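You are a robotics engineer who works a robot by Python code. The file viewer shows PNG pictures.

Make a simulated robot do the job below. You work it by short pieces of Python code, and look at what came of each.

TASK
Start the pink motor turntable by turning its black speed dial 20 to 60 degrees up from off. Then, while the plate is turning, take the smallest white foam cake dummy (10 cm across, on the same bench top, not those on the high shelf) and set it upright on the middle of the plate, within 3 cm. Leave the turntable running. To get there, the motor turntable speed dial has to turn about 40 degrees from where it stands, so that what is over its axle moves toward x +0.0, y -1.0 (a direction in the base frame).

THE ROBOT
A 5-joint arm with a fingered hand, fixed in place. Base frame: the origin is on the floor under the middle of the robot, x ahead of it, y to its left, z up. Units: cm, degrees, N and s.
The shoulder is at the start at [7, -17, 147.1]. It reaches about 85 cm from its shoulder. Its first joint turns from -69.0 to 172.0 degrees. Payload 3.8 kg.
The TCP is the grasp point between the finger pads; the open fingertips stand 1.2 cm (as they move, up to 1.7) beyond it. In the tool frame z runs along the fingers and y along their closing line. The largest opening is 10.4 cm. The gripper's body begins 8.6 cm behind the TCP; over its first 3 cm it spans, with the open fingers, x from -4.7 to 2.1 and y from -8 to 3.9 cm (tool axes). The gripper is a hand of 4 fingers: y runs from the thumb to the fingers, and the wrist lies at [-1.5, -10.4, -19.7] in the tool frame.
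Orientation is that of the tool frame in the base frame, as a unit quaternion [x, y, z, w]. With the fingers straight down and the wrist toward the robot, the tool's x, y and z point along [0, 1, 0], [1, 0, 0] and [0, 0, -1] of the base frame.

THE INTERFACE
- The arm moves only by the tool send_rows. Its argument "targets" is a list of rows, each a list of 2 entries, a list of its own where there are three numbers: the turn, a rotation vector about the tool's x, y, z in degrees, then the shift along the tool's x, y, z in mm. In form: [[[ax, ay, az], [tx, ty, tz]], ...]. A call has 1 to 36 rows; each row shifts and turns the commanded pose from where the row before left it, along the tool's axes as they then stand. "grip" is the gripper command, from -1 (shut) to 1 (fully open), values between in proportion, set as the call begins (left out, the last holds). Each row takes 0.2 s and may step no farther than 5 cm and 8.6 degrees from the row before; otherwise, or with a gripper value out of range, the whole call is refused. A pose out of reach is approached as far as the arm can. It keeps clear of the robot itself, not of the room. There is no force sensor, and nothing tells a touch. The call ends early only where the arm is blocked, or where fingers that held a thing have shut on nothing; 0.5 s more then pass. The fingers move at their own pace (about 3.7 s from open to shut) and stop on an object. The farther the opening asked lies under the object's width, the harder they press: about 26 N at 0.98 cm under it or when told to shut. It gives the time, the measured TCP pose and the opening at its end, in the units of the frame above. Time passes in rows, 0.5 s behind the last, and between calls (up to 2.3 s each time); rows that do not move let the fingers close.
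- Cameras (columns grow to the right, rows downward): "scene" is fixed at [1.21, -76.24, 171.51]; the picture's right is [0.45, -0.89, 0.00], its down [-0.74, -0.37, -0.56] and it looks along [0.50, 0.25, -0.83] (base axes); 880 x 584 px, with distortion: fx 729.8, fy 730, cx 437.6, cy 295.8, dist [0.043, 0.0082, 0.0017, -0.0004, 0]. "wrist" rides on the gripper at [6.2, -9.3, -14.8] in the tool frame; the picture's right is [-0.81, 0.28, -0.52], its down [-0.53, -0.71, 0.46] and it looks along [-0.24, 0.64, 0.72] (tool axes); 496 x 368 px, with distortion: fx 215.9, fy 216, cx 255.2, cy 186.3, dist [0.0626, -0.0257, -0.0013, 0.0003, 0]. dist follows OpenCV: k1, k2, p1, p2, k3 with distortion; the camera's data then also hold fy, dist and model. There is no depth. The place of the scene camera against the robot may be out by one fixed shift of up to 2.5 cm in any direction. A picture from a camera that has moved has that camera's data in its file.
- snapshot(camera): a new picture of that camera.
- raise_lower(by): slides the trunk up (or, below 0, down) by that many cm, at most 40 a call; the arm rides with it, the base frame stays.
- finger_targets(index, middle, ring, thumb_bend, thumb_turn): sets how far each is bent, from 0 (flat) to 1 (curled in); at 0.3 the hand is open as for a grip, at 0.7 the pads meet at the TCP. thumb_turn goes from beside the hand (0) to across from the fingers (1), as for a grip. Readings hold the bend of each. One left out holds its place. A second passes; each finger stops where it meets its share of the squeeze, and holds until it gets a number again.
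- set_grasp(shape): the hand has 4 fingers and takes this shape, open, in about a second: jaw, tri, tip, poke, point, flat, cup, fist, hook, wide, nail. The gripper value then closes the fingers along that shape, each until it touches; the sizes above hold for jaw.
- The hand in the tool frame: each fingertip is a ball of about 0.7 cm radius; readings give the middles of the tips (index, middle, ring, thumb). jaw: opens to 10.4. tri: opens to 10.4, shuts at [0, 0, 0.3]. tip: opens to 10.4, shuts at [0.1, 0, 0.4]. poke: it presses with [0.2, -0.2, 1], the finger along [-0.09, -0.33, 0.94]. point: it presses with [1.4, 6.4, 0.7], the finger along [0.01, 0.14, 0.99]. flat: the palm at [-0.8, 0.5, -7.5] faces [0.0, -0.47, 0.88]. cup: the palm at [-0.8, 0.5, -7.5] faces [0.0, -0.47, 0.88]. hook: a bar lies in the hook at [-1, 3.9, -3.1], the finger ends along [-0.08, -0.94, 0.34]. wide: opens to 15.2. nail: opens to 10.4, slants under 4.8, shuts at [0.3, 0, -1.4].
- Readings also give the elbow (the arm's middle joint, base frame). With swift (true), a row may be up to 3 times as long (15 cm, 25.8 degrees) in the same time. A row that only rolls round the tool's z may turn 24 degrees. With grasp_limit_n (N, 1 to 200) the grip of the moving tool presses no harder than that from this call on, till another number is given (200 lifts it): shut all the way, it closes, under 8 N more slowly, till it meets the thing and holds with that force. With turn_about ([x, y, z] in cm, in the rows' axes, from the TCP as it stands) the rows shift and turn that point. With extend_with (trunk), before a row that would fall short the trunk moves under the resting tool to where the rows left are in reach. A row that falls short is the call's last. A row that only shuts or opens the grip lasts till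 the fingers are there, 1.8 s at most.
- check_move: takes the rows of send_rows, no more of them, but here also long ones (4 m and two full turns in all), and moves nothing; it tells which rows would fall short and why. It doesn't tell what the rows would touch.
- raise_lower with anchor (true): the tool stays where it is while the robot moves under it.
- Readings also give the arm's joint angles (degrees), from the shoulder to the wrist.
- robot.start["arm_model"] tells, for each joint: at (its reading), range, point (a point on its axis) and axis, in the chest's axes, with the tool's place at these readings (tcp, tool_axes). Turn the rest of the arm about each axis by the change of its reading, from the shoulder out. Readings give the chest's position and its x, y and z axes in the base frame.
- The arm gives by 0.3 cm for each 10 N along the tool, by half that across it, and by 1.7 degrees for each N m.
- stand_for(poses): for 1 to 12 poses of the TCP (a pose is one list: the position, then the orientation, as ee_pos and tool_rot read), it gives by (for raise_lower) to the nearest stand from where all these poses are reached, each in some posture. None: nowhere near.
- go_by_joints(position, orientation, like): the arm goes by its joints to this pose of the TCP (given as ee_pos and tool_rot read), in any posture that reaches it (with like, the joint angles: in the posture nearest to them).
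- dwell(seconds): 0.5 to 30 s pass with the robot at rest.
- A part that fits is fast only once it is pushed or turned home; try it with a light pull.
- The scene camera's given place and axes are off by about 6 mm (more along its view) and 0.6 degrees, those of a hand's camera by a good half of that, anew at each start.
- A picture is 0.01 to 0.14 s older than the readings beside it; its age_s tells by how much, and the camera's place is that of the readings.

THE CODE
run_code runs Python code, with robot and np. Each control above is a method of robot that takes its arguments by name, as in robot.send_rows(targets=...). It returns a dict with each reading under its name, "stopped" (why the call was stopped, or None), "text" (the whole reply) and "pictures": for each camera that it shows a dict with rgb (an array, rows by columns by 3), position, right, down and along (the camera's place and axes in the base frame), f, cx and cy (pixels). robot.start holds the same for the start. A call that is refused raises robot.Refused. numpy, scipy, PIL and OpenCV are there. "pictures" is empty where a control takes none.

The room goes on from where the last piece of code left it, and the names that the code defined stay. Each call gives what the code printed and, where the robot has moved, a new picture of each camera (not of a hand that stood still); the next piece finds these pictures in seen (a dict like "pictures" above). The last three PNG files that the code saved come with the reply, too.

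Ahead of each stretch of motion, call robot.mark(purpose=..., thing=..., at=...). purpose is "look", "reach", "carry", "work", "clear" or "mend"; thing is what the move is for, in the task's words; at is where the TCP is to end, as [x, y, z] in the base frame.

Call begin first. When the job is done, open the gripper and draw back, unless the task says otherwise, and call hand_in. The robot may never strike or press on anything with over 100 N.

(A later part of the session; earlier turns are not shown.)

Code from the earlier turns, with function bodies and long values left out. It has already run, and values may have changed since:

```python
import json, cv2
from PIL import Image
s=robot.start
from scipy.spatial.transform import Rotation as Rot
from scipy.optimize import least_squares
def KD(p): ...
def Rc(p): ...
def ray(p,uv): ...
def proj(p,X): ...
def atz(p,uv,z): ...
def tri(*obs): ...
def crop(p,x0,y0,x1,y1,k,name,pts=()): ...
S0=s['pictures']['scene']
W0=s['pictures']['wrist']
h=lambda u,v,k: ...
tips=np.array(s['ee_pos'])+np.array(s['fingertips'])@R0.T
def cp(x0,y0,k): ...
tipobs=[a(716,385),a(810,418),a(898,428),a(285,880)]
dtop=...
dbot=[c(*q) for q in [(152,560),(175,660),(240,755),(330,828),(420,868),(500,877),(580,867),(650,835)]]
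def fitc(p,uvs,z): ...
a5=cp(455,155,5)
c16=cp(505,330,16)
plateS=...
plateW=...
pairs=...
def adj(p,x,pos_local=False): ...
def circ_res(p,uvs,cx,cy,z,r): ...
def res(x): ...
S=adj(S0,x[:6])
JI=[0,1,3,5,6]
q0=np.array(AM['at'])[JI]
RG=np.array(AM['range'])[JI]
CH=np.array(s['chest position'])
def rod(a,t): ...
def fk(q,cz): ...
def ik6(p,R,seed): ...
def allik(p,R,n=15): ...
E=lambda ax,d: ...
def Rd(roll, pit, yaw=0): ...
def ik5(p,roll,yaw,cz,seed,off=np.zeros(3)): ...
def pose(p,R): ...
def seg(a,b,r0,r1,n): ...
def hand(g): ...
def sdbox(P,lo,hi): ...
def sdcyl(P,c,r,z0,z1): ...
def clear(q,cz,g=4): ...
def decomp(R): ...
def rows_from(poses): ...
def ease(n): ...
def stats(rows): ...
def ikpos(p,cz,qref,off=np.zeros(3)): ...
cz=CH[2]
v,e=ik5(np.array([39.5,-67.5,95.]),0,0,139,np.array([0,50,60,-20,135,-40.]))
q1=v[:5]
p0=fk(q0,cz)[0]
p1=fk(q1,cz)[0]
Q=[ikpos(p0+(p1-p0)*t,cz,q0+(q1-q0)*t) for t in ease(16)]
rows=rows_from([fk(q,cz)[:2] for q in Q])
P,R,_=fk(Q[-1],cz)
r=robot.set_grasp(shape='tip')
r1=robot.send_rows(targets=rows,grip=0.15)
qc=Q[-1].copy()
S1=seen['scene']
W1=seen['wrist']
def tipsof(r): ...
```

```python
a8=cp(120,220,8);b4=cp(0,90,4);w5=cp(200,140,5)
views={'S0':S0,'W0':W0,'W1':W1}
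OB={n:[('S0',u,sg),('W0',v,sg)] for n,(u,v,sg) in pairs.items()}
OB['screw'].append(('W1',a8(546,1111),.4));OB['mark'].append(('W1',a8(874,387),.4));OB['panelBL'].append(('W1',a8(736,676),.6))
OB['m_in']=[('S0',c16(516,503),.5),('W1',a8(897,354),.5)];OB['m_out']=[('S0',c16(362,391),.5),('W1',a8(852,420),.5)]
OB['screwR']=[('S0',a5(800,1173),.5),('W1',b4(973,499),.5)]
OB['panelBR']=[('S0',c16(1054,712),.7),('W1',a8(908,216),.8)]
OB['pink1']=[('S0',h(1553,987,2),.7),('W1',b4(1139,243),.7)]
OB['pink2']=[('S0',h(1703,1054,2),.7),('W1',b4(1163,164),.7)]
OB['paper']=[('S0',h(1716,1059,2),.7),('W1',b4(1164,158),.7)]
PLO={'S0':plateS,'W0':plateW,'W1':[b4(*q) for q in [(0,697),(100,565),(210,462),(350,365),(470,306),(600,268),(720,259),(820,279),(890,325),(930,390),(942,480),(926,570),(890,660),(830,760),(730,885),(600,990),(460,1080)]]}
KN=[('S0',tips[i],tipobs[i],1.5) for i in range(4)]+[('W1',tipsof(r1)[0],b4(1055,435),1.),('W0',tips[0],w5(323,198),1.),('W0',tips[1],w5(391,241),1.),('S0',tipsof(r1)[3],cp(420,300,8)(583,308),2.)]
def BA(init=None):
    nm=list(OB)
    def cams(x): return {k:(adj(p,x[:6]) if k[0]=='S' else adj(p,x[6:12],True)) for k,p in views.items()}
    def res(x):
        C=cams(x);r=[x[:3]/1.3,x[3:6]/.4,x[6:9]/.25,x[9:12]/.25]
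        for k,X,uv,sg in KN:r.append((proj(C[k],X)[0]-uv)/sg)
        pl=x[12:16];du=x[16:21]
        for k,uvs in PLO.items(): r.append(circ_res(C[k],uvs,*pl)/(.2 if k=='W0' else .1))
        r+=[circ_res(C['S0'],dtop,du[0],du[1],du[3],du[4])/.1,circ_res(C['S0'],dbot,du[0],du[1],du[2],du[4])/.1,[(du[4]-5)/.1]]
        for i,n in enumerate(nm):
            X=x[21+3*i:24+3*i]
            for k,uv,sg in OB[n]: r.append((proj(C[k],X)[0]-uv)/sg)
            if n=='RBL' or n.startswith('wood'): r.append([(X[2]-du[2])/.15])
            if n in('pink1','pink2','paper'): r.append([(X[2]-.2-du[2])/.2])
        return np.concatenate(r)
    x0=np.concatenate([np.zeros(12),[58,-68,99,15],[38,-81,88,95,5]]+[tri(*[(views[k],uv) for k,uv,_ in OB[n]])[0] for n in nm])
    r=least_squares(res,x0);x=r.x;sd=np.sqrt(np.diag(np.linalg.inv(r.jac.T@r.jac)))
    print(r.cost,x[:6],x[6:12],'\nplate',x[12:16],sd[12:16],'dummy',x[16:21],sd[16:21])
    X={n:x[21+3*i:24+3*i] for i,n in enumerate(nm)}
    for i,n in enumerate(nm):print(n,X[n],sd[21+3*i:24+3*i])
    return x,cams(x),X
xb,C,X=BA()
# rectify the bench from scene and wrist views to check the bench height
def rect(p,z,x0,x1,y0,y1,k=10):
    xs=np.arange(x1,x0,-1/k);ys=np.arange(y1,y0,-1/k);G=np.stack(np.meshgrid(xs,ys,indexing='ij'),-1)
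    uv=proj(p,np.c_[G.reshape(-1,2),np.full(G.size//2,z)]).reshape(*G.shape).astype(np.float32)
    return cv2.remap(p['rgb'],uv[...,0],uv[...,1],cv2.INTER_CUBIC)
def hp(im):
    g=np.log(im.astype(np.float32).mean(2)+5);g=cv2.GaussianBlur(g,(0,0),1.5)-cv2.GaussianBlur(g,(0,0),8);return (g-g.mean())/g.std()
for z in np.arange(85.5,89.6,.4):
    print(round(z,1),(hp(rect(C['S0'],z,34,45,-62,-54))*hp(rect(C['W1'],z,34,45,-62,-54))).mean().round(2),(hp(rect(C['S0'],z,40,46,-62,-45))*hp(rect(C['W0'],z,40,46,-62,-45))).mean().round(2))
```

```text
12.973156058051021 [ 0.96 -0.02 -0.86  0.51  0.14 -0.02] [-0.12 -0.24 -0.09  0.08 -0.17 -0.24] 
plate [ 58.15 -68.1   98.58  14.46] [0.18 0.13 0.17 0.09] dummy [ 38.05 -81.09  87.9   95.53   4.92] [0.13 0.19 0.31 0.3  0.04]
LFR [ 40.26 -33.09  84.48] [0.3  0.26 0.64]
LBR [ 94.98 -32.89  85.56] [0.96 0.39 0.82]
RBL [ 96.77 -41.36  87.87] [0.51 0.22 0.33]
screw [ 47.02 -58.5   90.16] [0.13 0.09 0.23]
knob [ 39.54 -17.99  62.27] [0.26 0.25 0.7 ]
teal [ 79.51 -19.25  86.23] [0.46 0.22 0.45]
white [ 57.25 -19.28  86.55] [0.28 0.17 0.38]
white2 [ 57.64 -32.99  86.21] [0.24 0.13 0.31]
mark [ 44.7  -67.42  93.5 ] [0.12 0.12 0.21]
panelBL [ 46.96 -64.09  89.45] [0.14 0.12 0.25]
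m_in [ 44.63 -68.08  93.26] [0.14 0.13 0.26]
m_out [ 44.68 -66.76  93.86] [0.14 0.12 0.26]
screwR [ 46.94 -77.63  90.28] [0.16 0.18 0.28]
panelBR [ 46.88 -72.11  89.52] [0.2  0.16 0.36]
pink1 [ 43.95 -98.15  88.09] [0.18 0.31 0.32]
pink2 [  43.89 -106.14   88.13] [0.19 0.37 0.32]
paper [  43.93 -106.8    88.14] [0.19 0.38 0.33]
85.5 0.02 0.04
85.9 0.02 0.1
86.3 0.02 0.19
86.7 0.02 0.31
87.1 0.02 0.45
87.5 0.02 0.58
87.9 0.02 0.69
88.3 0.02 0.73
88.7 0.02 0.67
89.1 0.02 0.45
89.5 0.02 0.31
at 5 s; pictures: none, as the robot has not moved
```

```python
def ring(c,r,n=40): t=np.linspace(0,2*np.pi,n,endpoint=False);return np.c_[np.full(n,c[0]),c[1]+r*np.cos(t),c[2]+r*np.sin(t)]
dm=np.r_[ring([44.8,-68.1,93.28],1.65),ring([45.8,-68.1,93.28],1.65)]
crop(S0,515,338,565,378,12,'t1.png',proj(C['S0'],dm));crop(W1,205,243,250,283,12,'t2.png',proj(C['W1'],dm));crop(W0,350,315,390,355,12,'t3.png',proj(C['W0'],dm))
im=np.hstack([np.array(Image.open(f't{i}.png')) for i in (1,2,3)]);import os
for i in (1,2,3): os.remove(f't{i}.png')
Image.fromarray((255*(im/255.)**.6).astype(np.uint8)).save('a.png')
def hand(g):
    y=g/2+.75;L=[]
    L+=seg((0,y,.35),(.2,1.1+y*.9,-1.2),.7,.85,3)+seg((.2,1.1+y*.9,-1.2),(.5,2.6+y*.6,-3.3),.85,.95,3)[1:]+seg((.5,2.6+y*.6,-3.3),(1,2.7,-7.3),.95,1.1,4)[1:]
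    L+=seg((0,-y,.35),(0,-1.6-y*.8,-1.6),.75,1.1,3)+seg((0,-1.6-y*.8,-1.6),(0,-3.6,-10),1.05,1.8,6)[1:]
    L+=seg((-1.1,2.7,-7.3),(-1.1,2.5,-2.8),1.,.95,4)+seg((-3.4,2.6,-7.6),(-3.,2.3,-3.3),1.,.95,4)+seg((-3.,2.3,-3.3),(-2.6,-.2,-3.8),.95,.85,3)[1:]
    L+=seg((-3.2,2.0,-8.6),(-2.9,-1.8,-10.8),1.4,1.8,4)+seg((-2.9,-1.8,-10.8),(-2,-4.8,-12.5),1.8,2.6,3)[1:]
    L+=seg((-1.5,-6.5,-14.6),(-1.5,-10.4,-19.7),3.7,4.5,3)
    return np.array(L)
def showhand(p,cam,r,g,box,k,name):
    x0,y0,x1,y1=box;im=np.array(Image.fromarray(p['rgb'][y0:y1,x0:x1]).resize(((x1-x0)*k,(y1-y0)*k),Image.BICUBIC))
    im=(255*(im/255.)**.7).astype(np.uint8)
    H=hand(g);P=np.array(r['ee_pos'])+H[:,:3]@Rot.from_quat(r['tool_rot']).as_matrix().T
    for (u,v),X_,rr in zip(proj(cam,P),P,H[:,3]):
        d=(X_-cam['position'])@cam['along']
        if d>5: cv2.circle(im,(int((u-x0+.5)*k),int((v-y0+.5)*k)),int(rr*cam['f']/d*k),(255,0,0),1)
    Image.fromarray(im).save(name)
showhand(S0,C['S0'],s,10.3,(40,30,290,220),5,'b.png');showhand(S1,C['S0'],r1,5.9,(330,290,600,440),5,'c.png')
```

```text
at 5 s; pictures: a.png, b.png, c.png
```

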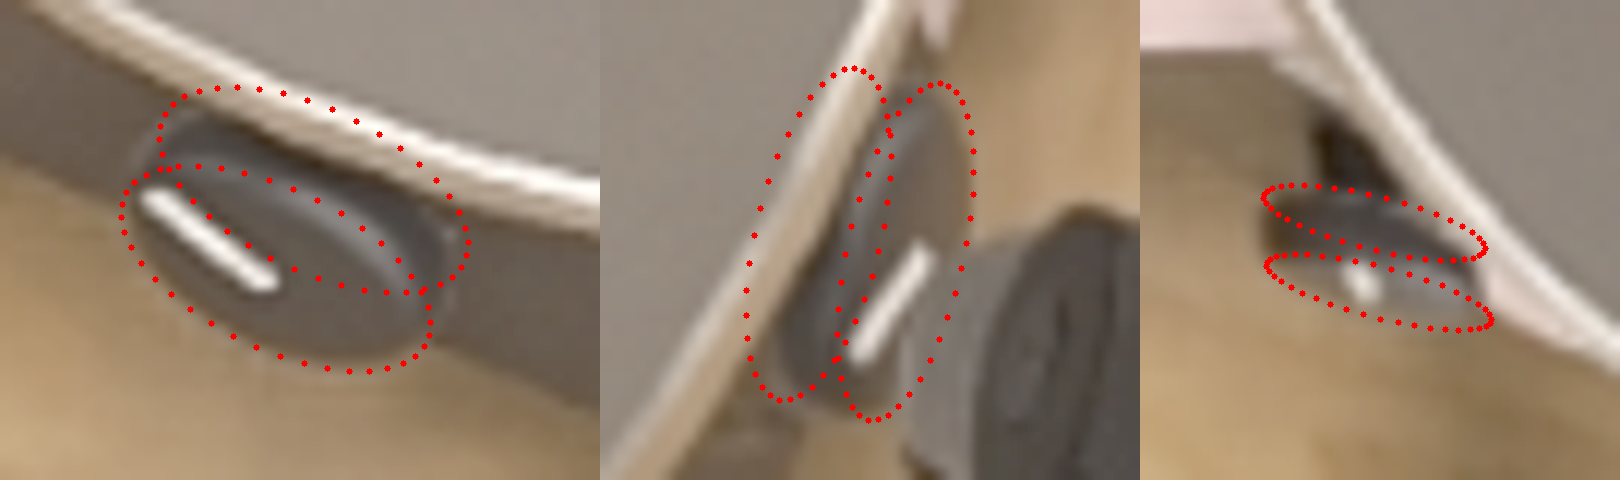

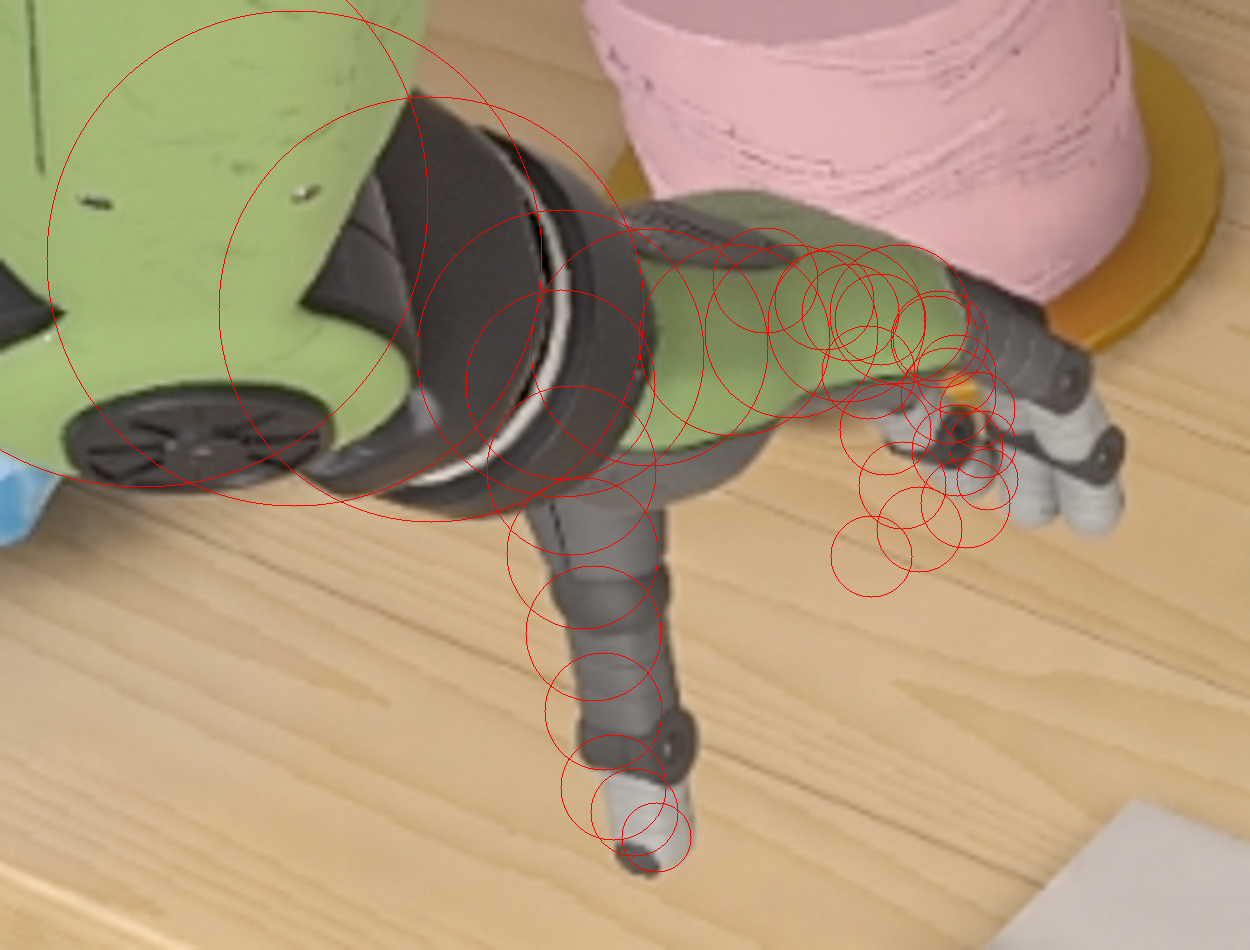

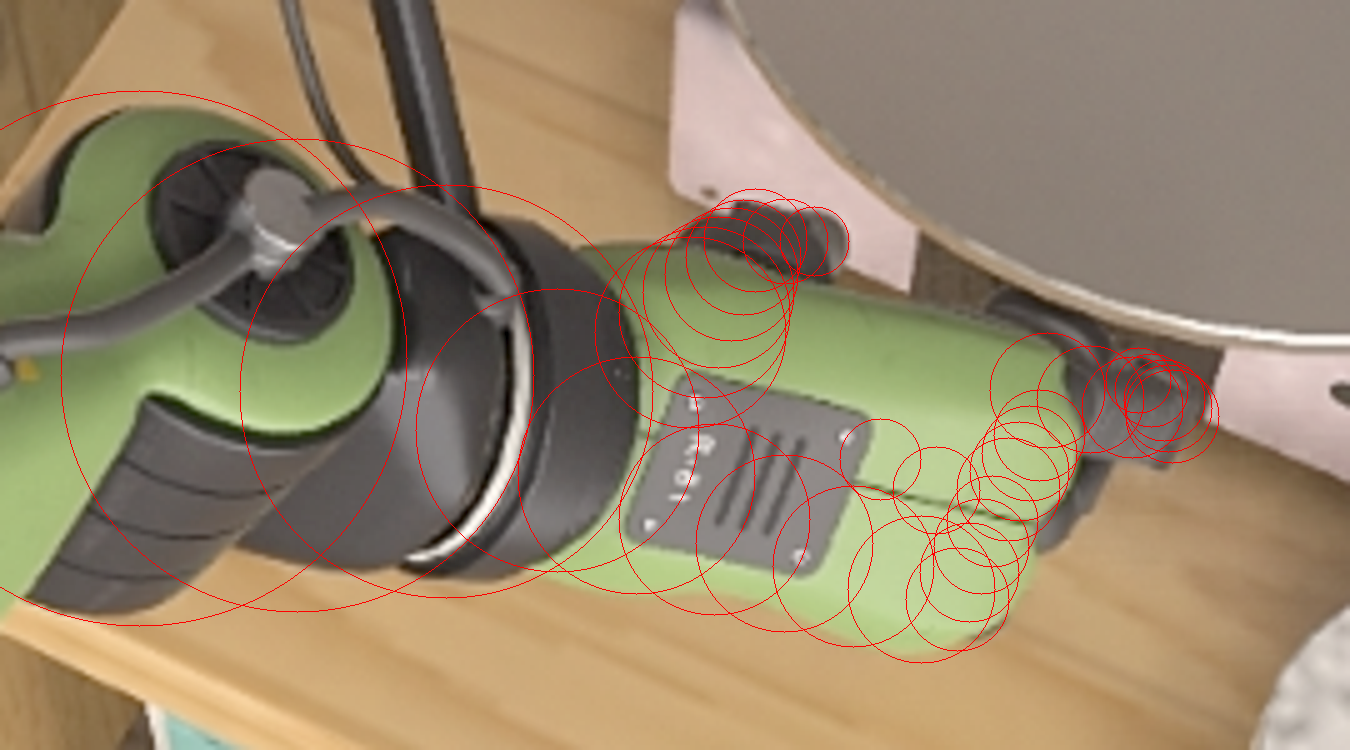

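```python
PL=np.array([58.15,-68.1,98.6]);DU=np.array([38.05,-81.1,88.0]);D=np.array([45.3,-68.1,93.28]);OFF=np.array([0,0,.35])
def clear(q,cz,g=3.4):
    p,R,pts=fk(q,cz);H=hand(g);A=np.array(seg(pts[2],pts[3],5.5,4.5,6))
    P=np.r_[p+H[:,:3]@R.T,A[:,:3]];rr=np.r_[H[:,3],A[:,3]]
    return np.array([(d-rr).min() for d in (sdbox(P,(31,-160,0),(98,-41,DU[2])),sdcyl(P,PL,14.55,PL[2]-.7,PL[2]),sdbox(P,(46.95,-79,88),(70,-57.5,96.5)),sdcyl(P,DU,5,DU[2],DU[2]+7.7))])
for cz in (131,134,137,139,141,143):
  print('cz',cz)
  for yaw in (-16,-8,0,6):
    row=[]
    for roll in (-15,-10,-5,0,10,20,25,30,35):
        v,e=ik5(D,roll,yaw,cz,np.array([0,50,60,-20,135+roll*.8,-40+roll],float),OFF)
        c_=clear(v[:5],cz)
        row.append(f"{roll}:p{v[5]:.0f} j{v[4]:.0f} e{v[2]:.0f} {c_[0]:.1f}/{c_[1]:.1f}" if e<.05 else f"{roll}:--")
    print('  yaw',yaw,' | '.join(row))
```

```text
cz 131
  yaw -16 -15:-- | -10:p-57 j125 e79 4.1/-0.0 | -5:p-47 j139 e80 4.3/0.6 | 0:p-40 j149 e80 4.4/0.9 | 10:p-29 j165 e79 3.3/1.1 | 20:-- | 25:-- | 30:-- | 35:--
  yaw -8 -15:p-68 j108 e78 3.9/-0.8 | -10:p-52 j132 e80 4.1/0.4 | -5:p-45 j143 e80 4.3/1.1 | 0:p-39 j151 e78 4.3/1.4 | 10:p-30 j165 e76 3.3/1.3 | 20:-- | 25:-- | 30:-- | 35:--
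  yaw 0 -15:p-57 j122 e80 3.9/-0.6 | -10:p-49 j135 e79 4.1/0.2 | -5:p-44 j144 e77 4.3/0.8 | 0:p-39 j151 e75 4.3/1.4 | 10:p-31 j163 e71 3.2/1.6 | 20:-- | 25:-- | 30:-- | 35:--
  yaw 6 -15:p-54 j125 e79 3.9/-0.6 | -10:p-48 j136 e77 4.1/0.0 | -5:p-43 j143 e74 4.3/0.5 | 0:p-39 j150 e72 4.3/1.1 | 10:p-30 j160 e66 3.1/1.8 | 20:p-22 j169 e60 2.0/1.8 | 25:-- | 30:-- | 35:--
cz 134
  yaw -16 -15:-- | -10:-- | -5:p-52 j130 e75 4.3/0.1 | 0:p-43 j141 e75 4.5/0.6 | 10:p-31 j157 e74 3.5/1.0 | 20:p-21 j169 e72 2.6/1.0 | 25:-- | 30:-- | 35:--
  yaw -8 -15:-- | -10:p-57 j121 e75 4.1/0.0 | -5:p-48 j134 e75 4.3/0.9 | 0:p-41 j143 e73 4.5/1.2 | 10:p-31 j157 e70 3.3/1.3 | 20:p-22 j169 e67 2.4/1.3 | 25:-- | 30:-- | 35:--
  yaw 0 -15:p-66 j107 e74 3.9/-0.8 | -10:p-52 j125 e74 4.1/-0.0 | -5:p-45 j135 e72 4.3/0.7 | 0:p-39 j143 e70 4.3/1.3 | 10:p-30 j155 e65 3.2/1.6 | 20:p-21 j165 e60 2.1/1.7 | 25:p-17 j171 e58 1.7/1.5 | 30:-- | 35:--
  yaw 6 -15:p-58 j114 e74 3.9/-0.8 | -10:p-49 j126 e72 4.1/-0.1 | -5:p-43 j135 e69 4.3/0.5 | 0:p-38 j141 e65 4.2/1.2 | 10:p-28 j152 e58 2.9/2.0 | 20:p-18 j162 e52 1.8/1.9 | 25:p-14 j167 e49 1.4/1.8 | 30:-- | 35:--
cz 137
  yaw -16 -15:-- | -10:-- | -5:p-58 j121 e68 4.3/-0.4 | 0:p-47 j134 e69 4.5/0.3 | 10:p-33 j150 e68 3.7/0.9 | 20:p-23 j163 e66 2.7/0.9 | 25:p-18 j168 e65 2.3/0.9 | 30:-- | 35:--
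  yaw -8 -15:-- | -10:p-70 j103 e66 4.1/-0.9 | -5:p-52 j126 e69 4.3/0.5 | 0:p-44 j135 e68 4.5/1.0 | 10:p-32 j150 e64 3.4/1.2 | 20:p-22 j161 e60 2.4/1.3 | 25:p-17 j167 e59 2.0/1.3 | 30:-- | 35:--
  yaw 0 -15:-- | -10:p-57 j116 e68 4.1/-0.3 | -5:p-47 j127 e66 4.3/0.5 | 0:p-40 j135 e63 4.4/1.2 | 10:p-29 j148 e57 3.1/1.7 | 20:p-20 j158 e51 2.0/1.7 | 25:p-15 j164 e49 1.6/1.6 | 30:p-11 j169 e47 1.2/1.5 | 35:--
  yaw 6 -15:p-69 j98 e68 3.9/-0.9 | -10:p-52 j118 e66 4.1/-0.2 | -5:p-44 j127 e62 4.3/0.5 | 0:p-37 j134 e58 4.1/1.2 | 10:p-25 j145 e48 2.7/2.2 | 20:p-14 j155 e38 1.5/2.0 | 25:p-10 j160 e35 1.0/1.9 | 30:p-6 j165 e32 0.3/1.8 | 35:p-3 j171 e32 -0.2/1.7
cz 139
  yaw -16 -15:-- | -10:-- | -5:p-65 j111 e61 4.3/-1.1 | 0:p-50 j129 e64 4.5/0.0 | 10:p-35 j146 e63 3.8/0.8 | 20:p-23 j158 e61 2.8/0.8 | 25:p-18 j164 e60 2.4/0.8 | 30:p-14 j170 e59 2.0/0.8 | 35:--
  yaw -8 -15:-- | -10:-- | -5:p-55 j120 e64 4.3/0.2 | 0:p-45 j131 e63 4.5/0.8 | 10:p-32 j145 e59 3.5/1.2 | 20:p-22 j157 e55 2.4/1.3 | 25:p-17 j163 e53 2.0/1.3 | 30:p-13 j168 e52 1.6/1.3 | 35:--
  yaw 0 -15:-- | -10:p-61 j108 e64 4.1/-0.6 | -5:p-49 j122 e62 4.3/0.4 | 0:p-41 j131 e59 4.5/1.2 | 10:p-29 j143 e51 3.1/1.7 | 20:p-18 j154 e43 1.9/1.8 | 25:p-14 j159 e40 1.5/1.6 | 30:p-9 j165 e38 1.1/1.5 | 35:p-5 j170 e37 0.6/1.4
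  yaw 6 -15:-- | -10:p-54 j113 e62 4.1/-0.4 | -5:p-44 j123 e58 4.3/0.4 | 0:p-37 j130 e52 4.1/1.3 | 10:p-23 j140 e37 2.5/2.3 | 20:-- | 25:-- | 30:-- | 35:--
cz 141
  yaw -16 -15:-- | -10:-- | -5:-- | 0:p-53 j123 e59 4.5/-0.3 | 10:p-36 j141 e58 3.9/0.7 | 20:p-24 j154 e55 2.9/0.8 | 25:p-19 j160 e54 2.4/0.8 | 30:p-14 j166 e53 2.1/0.8 | 35:p-9 j172 e53 1.8/0.8
  yaw -8 -15:-- | -10:-- | -5:p-59 j113 e59 4.3/-0.1 | 0:p-47 j126 e58 4.5/0.6 | 10:p-33 j141 e53 3.5/1.1 | 20:p-22 j153 e48 2.4/1.3 | 25:p-17 j158 e46 2.0/1.3 | 30:p-12 j164 e44 1.6/1.3 | 35:p-8 j170 e43 1.3/1.1
  yaw 0 -15:-- | -10:-- | -5:p-51 j117 e57 4.3/0.3 | 0:p-42 j126 e53 4.5/1.1 | 10:p-28 j139 e43 3.0/1.7 | 20:p-16 j149 e31 1.8/1.8 | 25:p-11 j154 e25 1.3/1.7 | 30:p-5 j158 e18 0.7/1.6 | 35:p-1 j163 e15 0.1/1.5
  yaw 6 -15:-- | -10:p-57 j107 e58 4.1/-0.6 | -5:p-45 j118 e52 4.3/0.4 | 0:p-36 j125 e44 4.0/1.3 | 10:-- | 20:-- | 25:-- | 30:-- | 35:--
cz 143
  yaw -16 -15:-- | -10:-- | -5:-- | 0:p-57 j117 e53 4.5/-0.6 | 10:p-38 j137 e52 4.0/0.6 | 20:p-25 j150 e49 2.9/0.7 | 25:p-20 j156 e47 2.5/0.7 | 30:p-15 j162 e46 2.1/0.7 | 35:p-10 j167 e45 1.8/0.7
  yaw -8 -15:-- | -10:-- | -5:p-68 j100 e50 4.3/-1.0 | 0:p-50 j121 e53 4.5/0.5 | 10:p-34 j137 e47 3.6/1.1 | 20:p-22 j148 e40 2.4/1.3 | 25:p-17 j154 e37 2.0/1.3 | 30:p-12 j159 e34 1.6/1.3 | 35:p-7 j165 e32 1.3/1.1
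  yaw 0 -15:-- | -10:-- | -5:p-53 j112 e52 4.3/0.1 | 0:p-43 j122 e47 4.5/1.0 | 10:p-27 j134 e31 2.9/1.8 | 20:-- | 25:-- | 30:-- | 35:--
  yaw 6 -15:-- | -10:p-62 j99 e53 4.1/-1.0 | -5:p-46 j114 e45 4.3/0.3 | 0:p-34 j120 e31 3.9/1.5 | 10:-- | 20:-- | 25:-- | 30:-- | 35:--
at 5 s; pictures: none, as the robot has not moved
```

```python
robot.mark(purpose='reach',thing='black speed dial',at=[39.6,-67.5,96.4])
r2=robot.raise_lower(by=-6.7);print(r2['text'],r2['stopped'])
W2=robot.snapshot(camera='wrist')['pictures']['wrist'];views['W2']=W2
C['W2']=adj(W2,xb[6:12],True)
crop(W2,110,160,290,330,7,'a.png',proj(C['W2'],[X[n] for n in('screw','screwR','m_in','m_out','panelBL','panelBR')]))
crop(W2,0,90,370,368,4,'b.png')
print(proj(C['W2'],[X[n] for n in('screw','screwR','m_in','m_out','panelBL','panelBR')]))
```

```text
time_s: 6.5
ee_pos: [39.48, -67.42, 96.43]
tool_rot: [0.931, -0.001, 0.365, -0.001]
finger_gap: 5.8
shape: tip
bend: [0.47, 0.93, 0.95, 0.48, 1.0]
fingertips: [[0.01, 3.65, 0.34], [-0.9, -0.38, -4.71], [-2.45, -0.68, -5.44], [0.03, -3.74, 0.31]]
joint angles: [-25.8, 64.0, 0.0, 74.1, 0.0, -26.1, 146.9]
elbow: [3.44, -47.57, 125.66]
trunk travel left (down, up): [-85.6, 8.4]
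chest position: [0.02, -0.05, 140.41]
chest axes: [[1.0, 0.0, 0.0], [0.0, 1.0, 0.0003], [0.0, -0.0003, 1.0]] None
[[157.37 346.11]
 [232.68 186.8 ]
 [214.97 234.81]
 [207.32 243.14]
 [191.42 283.38]
 [220.29 221.09]]
at 6 s; pictures: scene, wrist, a.png, b.png
```

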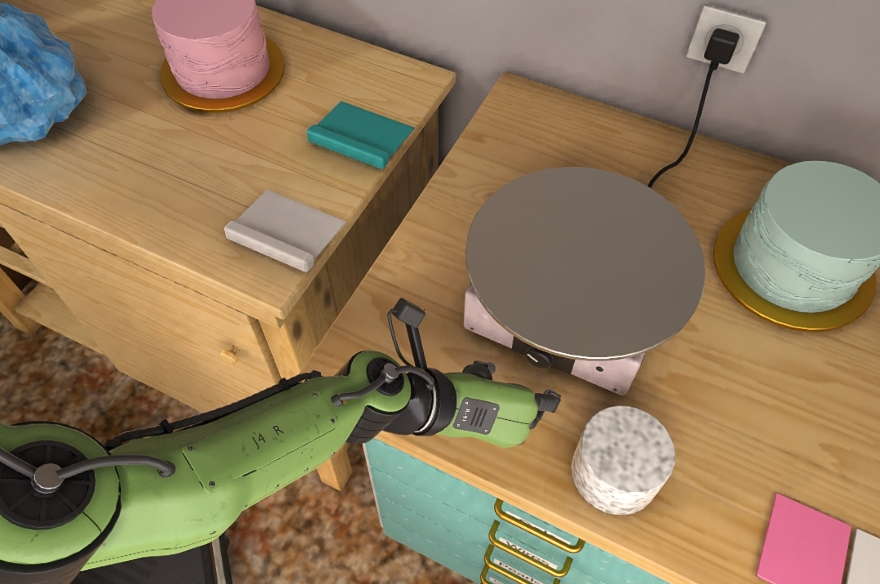

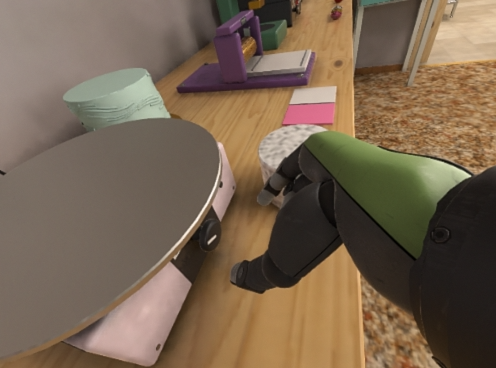

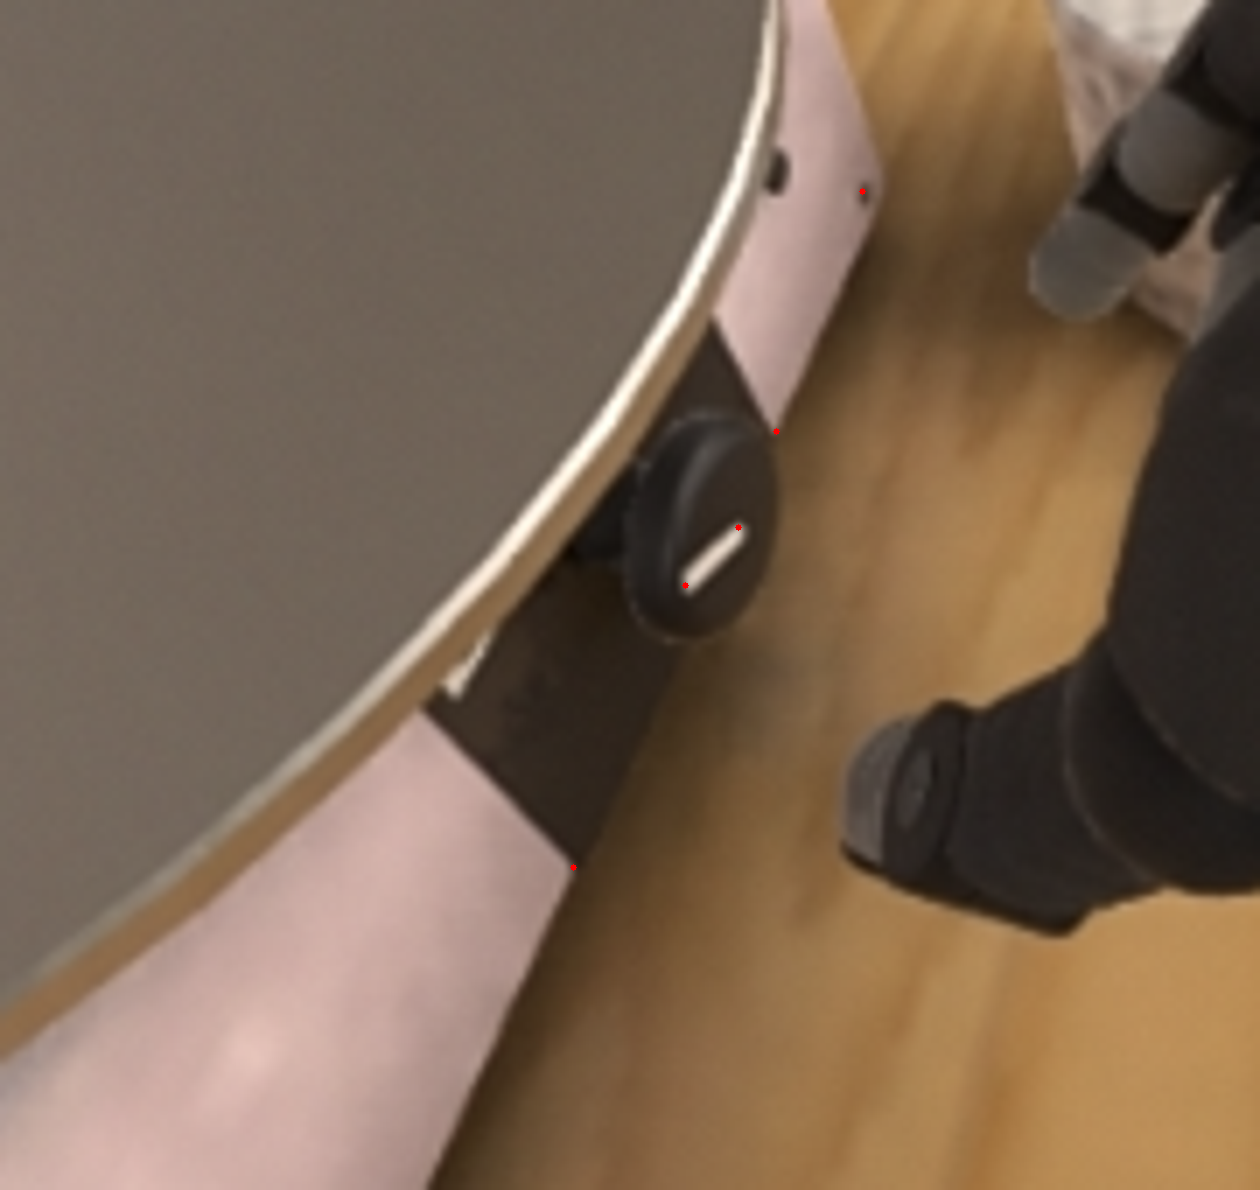

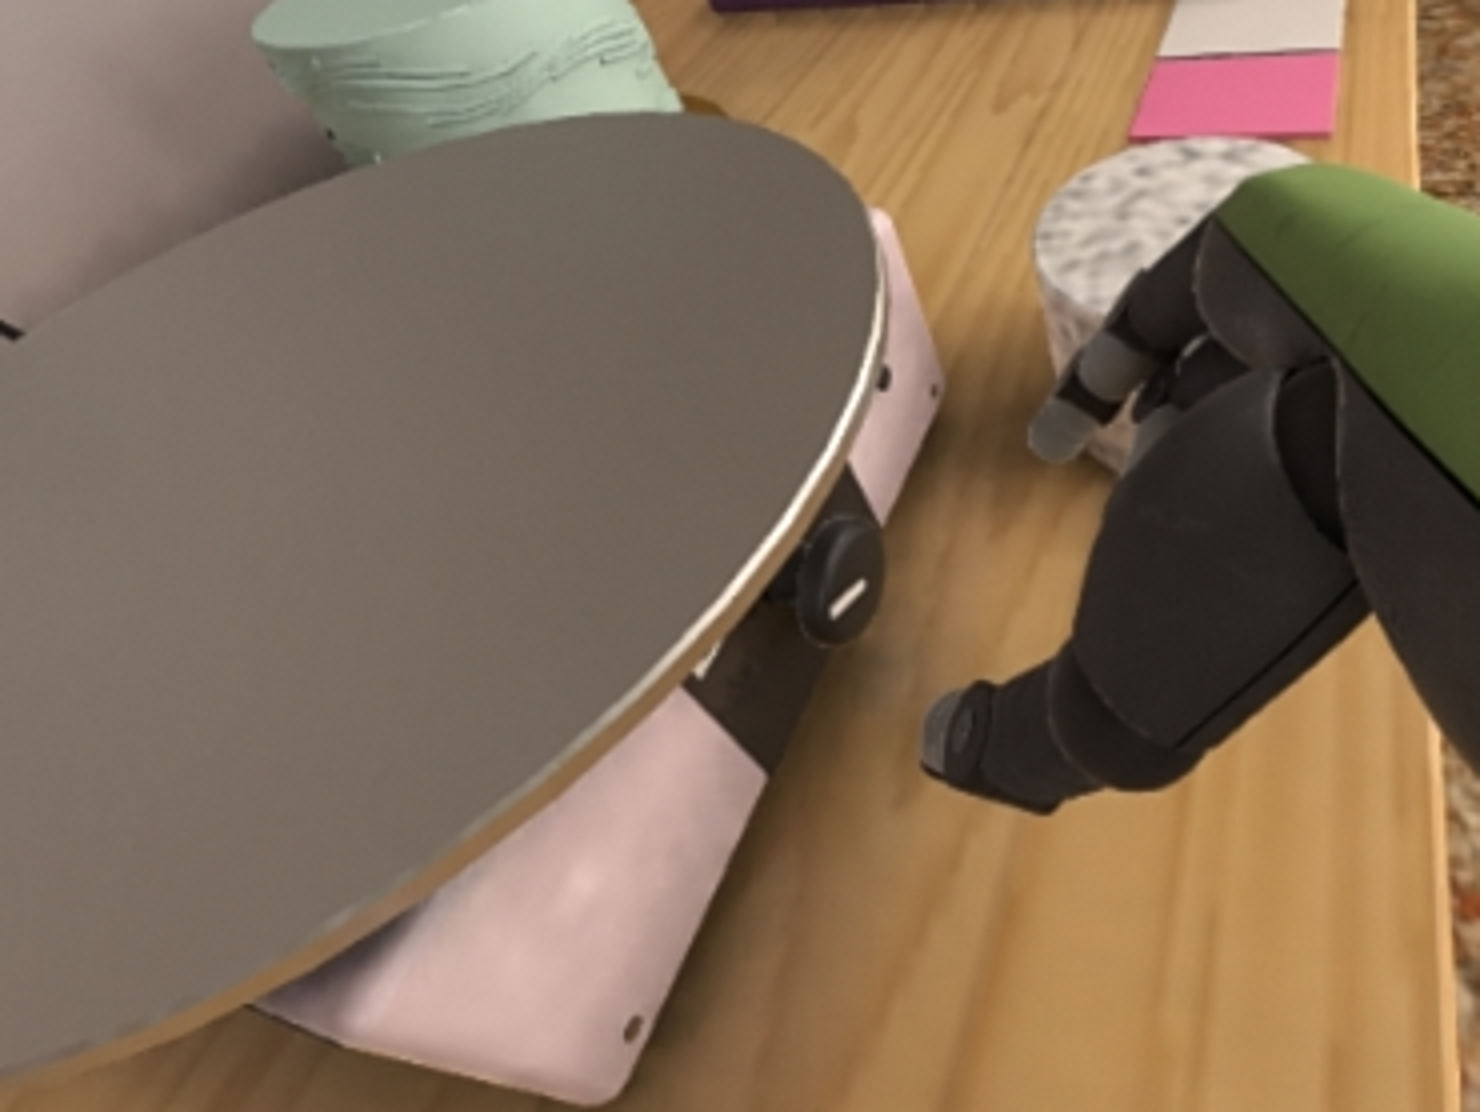

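```python
a7=cp(110,160,7)
OB['screw'].append(('W2',b4(632,1027),.4));OB['screwR'].append(('W2',a7(865,193),.4));OB['m_in'].append(('W2',a7(740,531),.4));OB['m_out'].append(('W2',a7(689,587),.4))
OB['mark'].append(('W2',a7(714,559),.4));OB['panelBL'].append(('W2',a7(575,870),.6));OB['panelBR'].append(('W2',a7(777,433),.6));OB['pink1'].append(('W2',b4(1130,136),.7));OB['pink2'].append(('W2',b4(1159,59),.7))
PLO['W2']=[b4(*q) for q in [(20,338),(200,236),(350,170),(500,128),(670,113),(780,133),(855,195),(878,280),(865,380),(820,475),(740,585),(600,722),(330,925),(0,1070)]]
xb,C,X=BA()
dW=[b4(*q) for q in [(1035,245),(1060,187),(1130,149),(1215,138),(1300,155),(1055,290),(1095,315)]]
print('dummy from W2',[ (z,fitc(C['W2'],dW,z)) for z in (95.3,95.6,95.9)])
def mark_angle(cam,uin,uout,xf):
    P=[]
    for uv in (uin,uout):
        o,d=ray(cam,uv);P.append(o+d*(xf-o[0])/d[0])
    d=P[1]-P[0];return np.degrees(np.arctan2(d[2],d[1])),P[0]
print(mark_angle(C['W2'],a7(740,531),a7(689,587),44.68),mark_angle(C['S0'],c16(516,503),c16(362,391),44.68))
cz=r2['chest position'][2]
def meas(r): return np.array(r['ee_pos']),Rot.from_quat(r['tool_rot']).as_matrix()
def qof(r): return np.array(r['joint angles'])[JI]
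print('fk of readings',fk(qof(r2),cz)[0],r2['ee_pos'],fk(qc,cz)[0])
print(robot.check_move(targets=[[[0,0,0],[0,0,0]]])['text'],tipsof(r2))
```

```text
20.661594004725497 [ 1.09 -0.06 -0.97  0.52  0.23 -0.03] [-0.16 -0.27 -0.15  0.12 -0.22 -0.18] 
plate [ 58.02 -68.05  98.69  14.4 ] [0.1  0.09 0.12 0.05] dummy [ 37.96 -81.    88.13  95.74   4.9 ] [0.12 0.12 0.23 0.25 0.03]
LFR [ 40.22 -33.09  84.56] [0.29 0.26 0.63]
LBR [ 94.79 -32.88  85.65] [0.92 0.38 0.8 ]
RBL [ 96.42 -41.38  88.09] [0.39 0.21 0.27]
screw [ 46.97 -58.46  90.26] [0.1  0.06 0.17]
knob [ 39.47 -18.04  62.48] [0.24 0.25 0.66]
teal [ 79.39 -19.26  86.3 ] [0.43 0.22 0.43]
white [ 57.19 -19.28  86.6 ] [0.27 0.17 0.37]
white2 [ 57.57 -32.99  86.28] [0.22 0.13 0.3 ]
mark [ 44.65 -67.37  93.58] [0.08 0.09 0.15]
panelBL [ 46.9  -64.03  89.54] [0.11 0.09 0.2 ]
m_in [ 44.62 -68.03  93.26] [0.1  0.09 0.17]
m_out [ 44.64 -66.72  93.91] [0.1  0.09 0.17]
screwR [ 46.88 -77.56  90.34] [0.1  0.12 0.17]
panelBR [ 46.84 -72.04  89.57] [0.13 0.12 0.22]
pink1 [ 43.82 -97.96  88.35] [0.14 0.21 0.22]
pink2 [  43.73 -105.89   88.43] [0.15 0.24 0.23]
paper [  43.84 -106.58   88.33] [0.17 0.25 0.26]
dummy from W2 [(95.3, (array([ 38.14, -81.21,   4.95]), np.float64(0.09893797192373821))), (95.6, (array([ 38.07, -80.79,   4.86]), np.float64(0.09714769300606907))), (95.9, (array([ 38.  , -80.38,   4.77]), np.float64(0.0953574140907838)))]
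(np.float64(26.862983883415218), array([ 44.68, -68.09,  93.12])) (np.float64(26.698228346957382), array([ 44.68, -68.02,  93.19]))
fk of readings [ 39.5  -67.44  96.56] [39.48, -67.42, 96.43] [ 39.5  -67.5   96.41]
every row is in reach
fingertips at the last pose, as now bent (base frame): [[39.7, -71.1, 96.2], [35.6, -67.0, 99.3], [33.9, -66.7, 98.8], [39.7, -63.6, 96.2]] [[ 39.71 -71.07  96.18]
 [ 35.62 -67.04  99.27]
 [ 33.99 -66.74  98.76]
 [ 39.72 -63.68  96.23]]
at 6 s; pictures: scene, wrist
```

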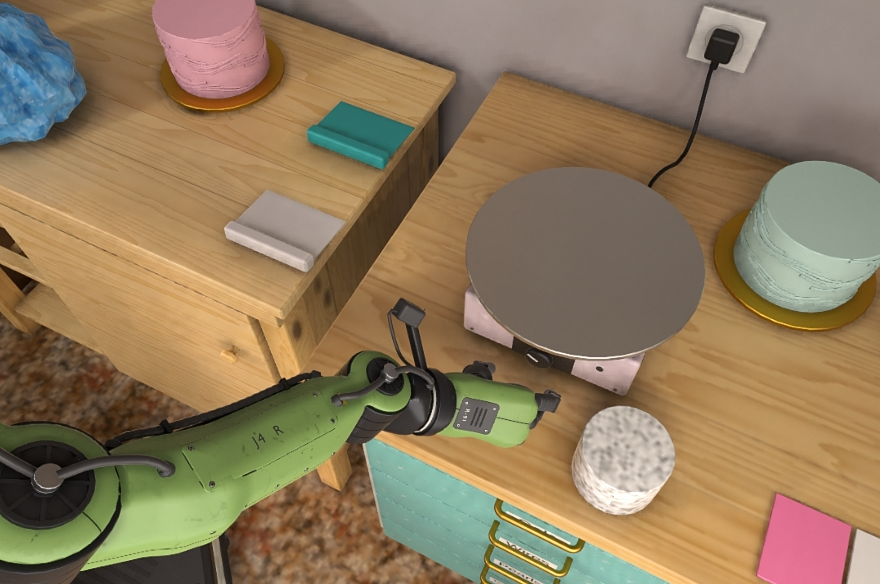

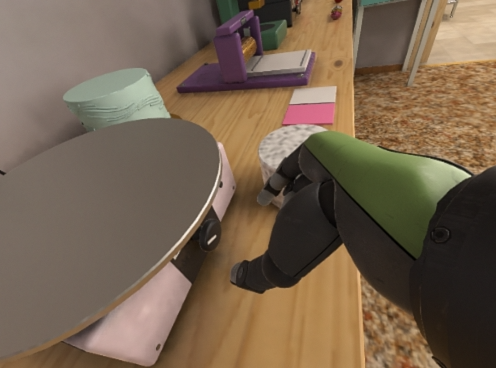

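```python
PL=np.array([58.05,-68.05,98.68]);DU=np.array([38.0,-81.0,88.1]);D=np.array([45.25,-68.05,93.28]);YAW=-4
v,e=ik5(D,-2,YAW,cz,np.array([0,50,60,-20,130,-45.]),OFF);qg=v[:5];print(v,e)
pm,Rm=meas(r2);qa=qof(r2);pg=fk(qg,cz)[0]
Q=[ikpos(pm+(pg-pm)*np.array([t,1-(1-t)**1.5,1-(1-t)**1.3]),cz,qa+(qg-qa)*t) for t in ease(9)]
for q in Q: print(q.round(0),fk(q,cz)[0],decomp(fk(q,cz)[1]),clear(q,cz,5.9))
rows=rows_from([(pm,Rm)]+[fk(q,cz)[:2] for q in Q[1:]]);print(stats(rows))
ck=robot.check_move(targets=rows)['text'];print(ck)
if ck.startswith('every') and min(clear(q,cz,5.9).min() for q in Q)>.6:
    robot.mark(purpose='reach',thing='black speed dial',at=pg.round(1).tolist())
    r3=robot.send_rows(targets=rows);print(r3['text'],r3['stopped'],tipsof(r3))
    W3=robot.snapshot(camera='wrist')['pictures']['wrist'];c3=adj(W3,xb[6:12],True)
    crop(W3,180,140,340,310,7,'a.png',proj(c3,[X['m_in'],X['m_out'],*tipsof(r3)[[0,3]]]))
    S3=robot.snapshot(camera='scene')['pictures']['scene'];crop(S3,450,300,610,420,8,'b.png',proj(C['S0'],tipsof(r3)[[0,3]]))
```

```text
[ -2.51  50.25  59.31 -28.14 124.06 -47.8 ] 1.8692179251388036e-13
[-26.  64.  74. -26. 147.] [ 39.48 -67.42  96.43] [  0.29 -47.09  -0.29] [7.34 3.75 6.46 3.64]
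[-24.  62.  73. -26. 145.] [ 39.88 -67.48  96.16] [  0.29 -46.59  -0.82] [7.07 3.55 6.02 3.52]
[-21.  60.  71. -26. 143.] [ 40.44 -67.57  95.79] [  0.21 -46.1   -1.48] [6.7  3.28 5.42 3.4 ]
[-18.  58.  70. -26. 140.] [ 41.12 -67.67  95.37] [  0.04 -45.78  -2.16] [6.27 2.97 4.7  3.26]
[-15.  56.  68. -27. 137.] [ 41.86 -67.76  94.93] [ -0.23 -45.71  -2.79] [5.81 2.65 3.91 3.18]
[-11.  55.  65. -27. 134.] [ 42.63 -67.85  94.51] [ -0.58 -45.9   -3.32] [5.37 2.29 3.11 3.14]
[ -9.  53.  63. -27. 131.] [ 43.38 -67.93  94.13] [ -0.95 -46.3   -3.71] [4.97 1.95 2.34 3.21]
[ -6.  52.  62. -28. 128.] [ 44.05 -67.98  93.84] [ -1.34 -46.82  -3.95] [4.65 1.56 1.66 3.38]
[ -4.  51.  60. -28. 126.] [ 44.61 -68.01  93.63] [ -1.69 -47.36  -4.04] [4.42 1.28 1.09 3.59]
[ -3.  50.  59. -28. 124.] [ 45.02 -68.02  93.54] [ -2.  -47.8  -4. ] [4.3  0.87 0.69 3.79]
(9, np.float64(1.0), np.float64(8.8))
every row is in reach
fingertips at the last pose, as now bent (base frame): [[45.0, -71.8, 93.4], [41.2, -67.3, 96.4], [39.5, -66.9, 95.9], [45.4, -64.3, 93.2]]
time_s: 8.7
ee_pos: [44.94, -68.02, 93.57]
tool_rot: [0.933, -0.026, 0.358, 0.03]
finger_gap: 5.8
shape: tip
bend: [0.47, 0.93, 0.95, 0.48, 1.0]
fingertips: [[0.01, 3.65, 0.34], [-0.9, -0.38, -4.71], [-2.45, -0.68, -5.44], [0.03, -3.74, 0.31]]
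joint angles: [-2.6, 50.4, 0.0, 59.7, 0.0, -28.8, 124.0]
elbow: [8.8, -43.08, 118.75]
joints allow a turn about the tool's z of: [0.0, 0.0]
trunk travel left (down, up): [-85.6, 8.4]
chest position: [0.01, -0.05, 140.41]
chest axes: [[1.0, 0.0, 0.0001], [0.0, 1.0, 0.0003], [-0.0001, -0.0003, 1.0]] None [[ 44.92 -71.68  93.46]
 [ 41.16 -67.27  96.45]
 [ 39.54 -66.87  95.94]
 [ 45.43 -64.32  93.22]]
at 9 s; pictures: scene, wrist, a.png, b.png
```

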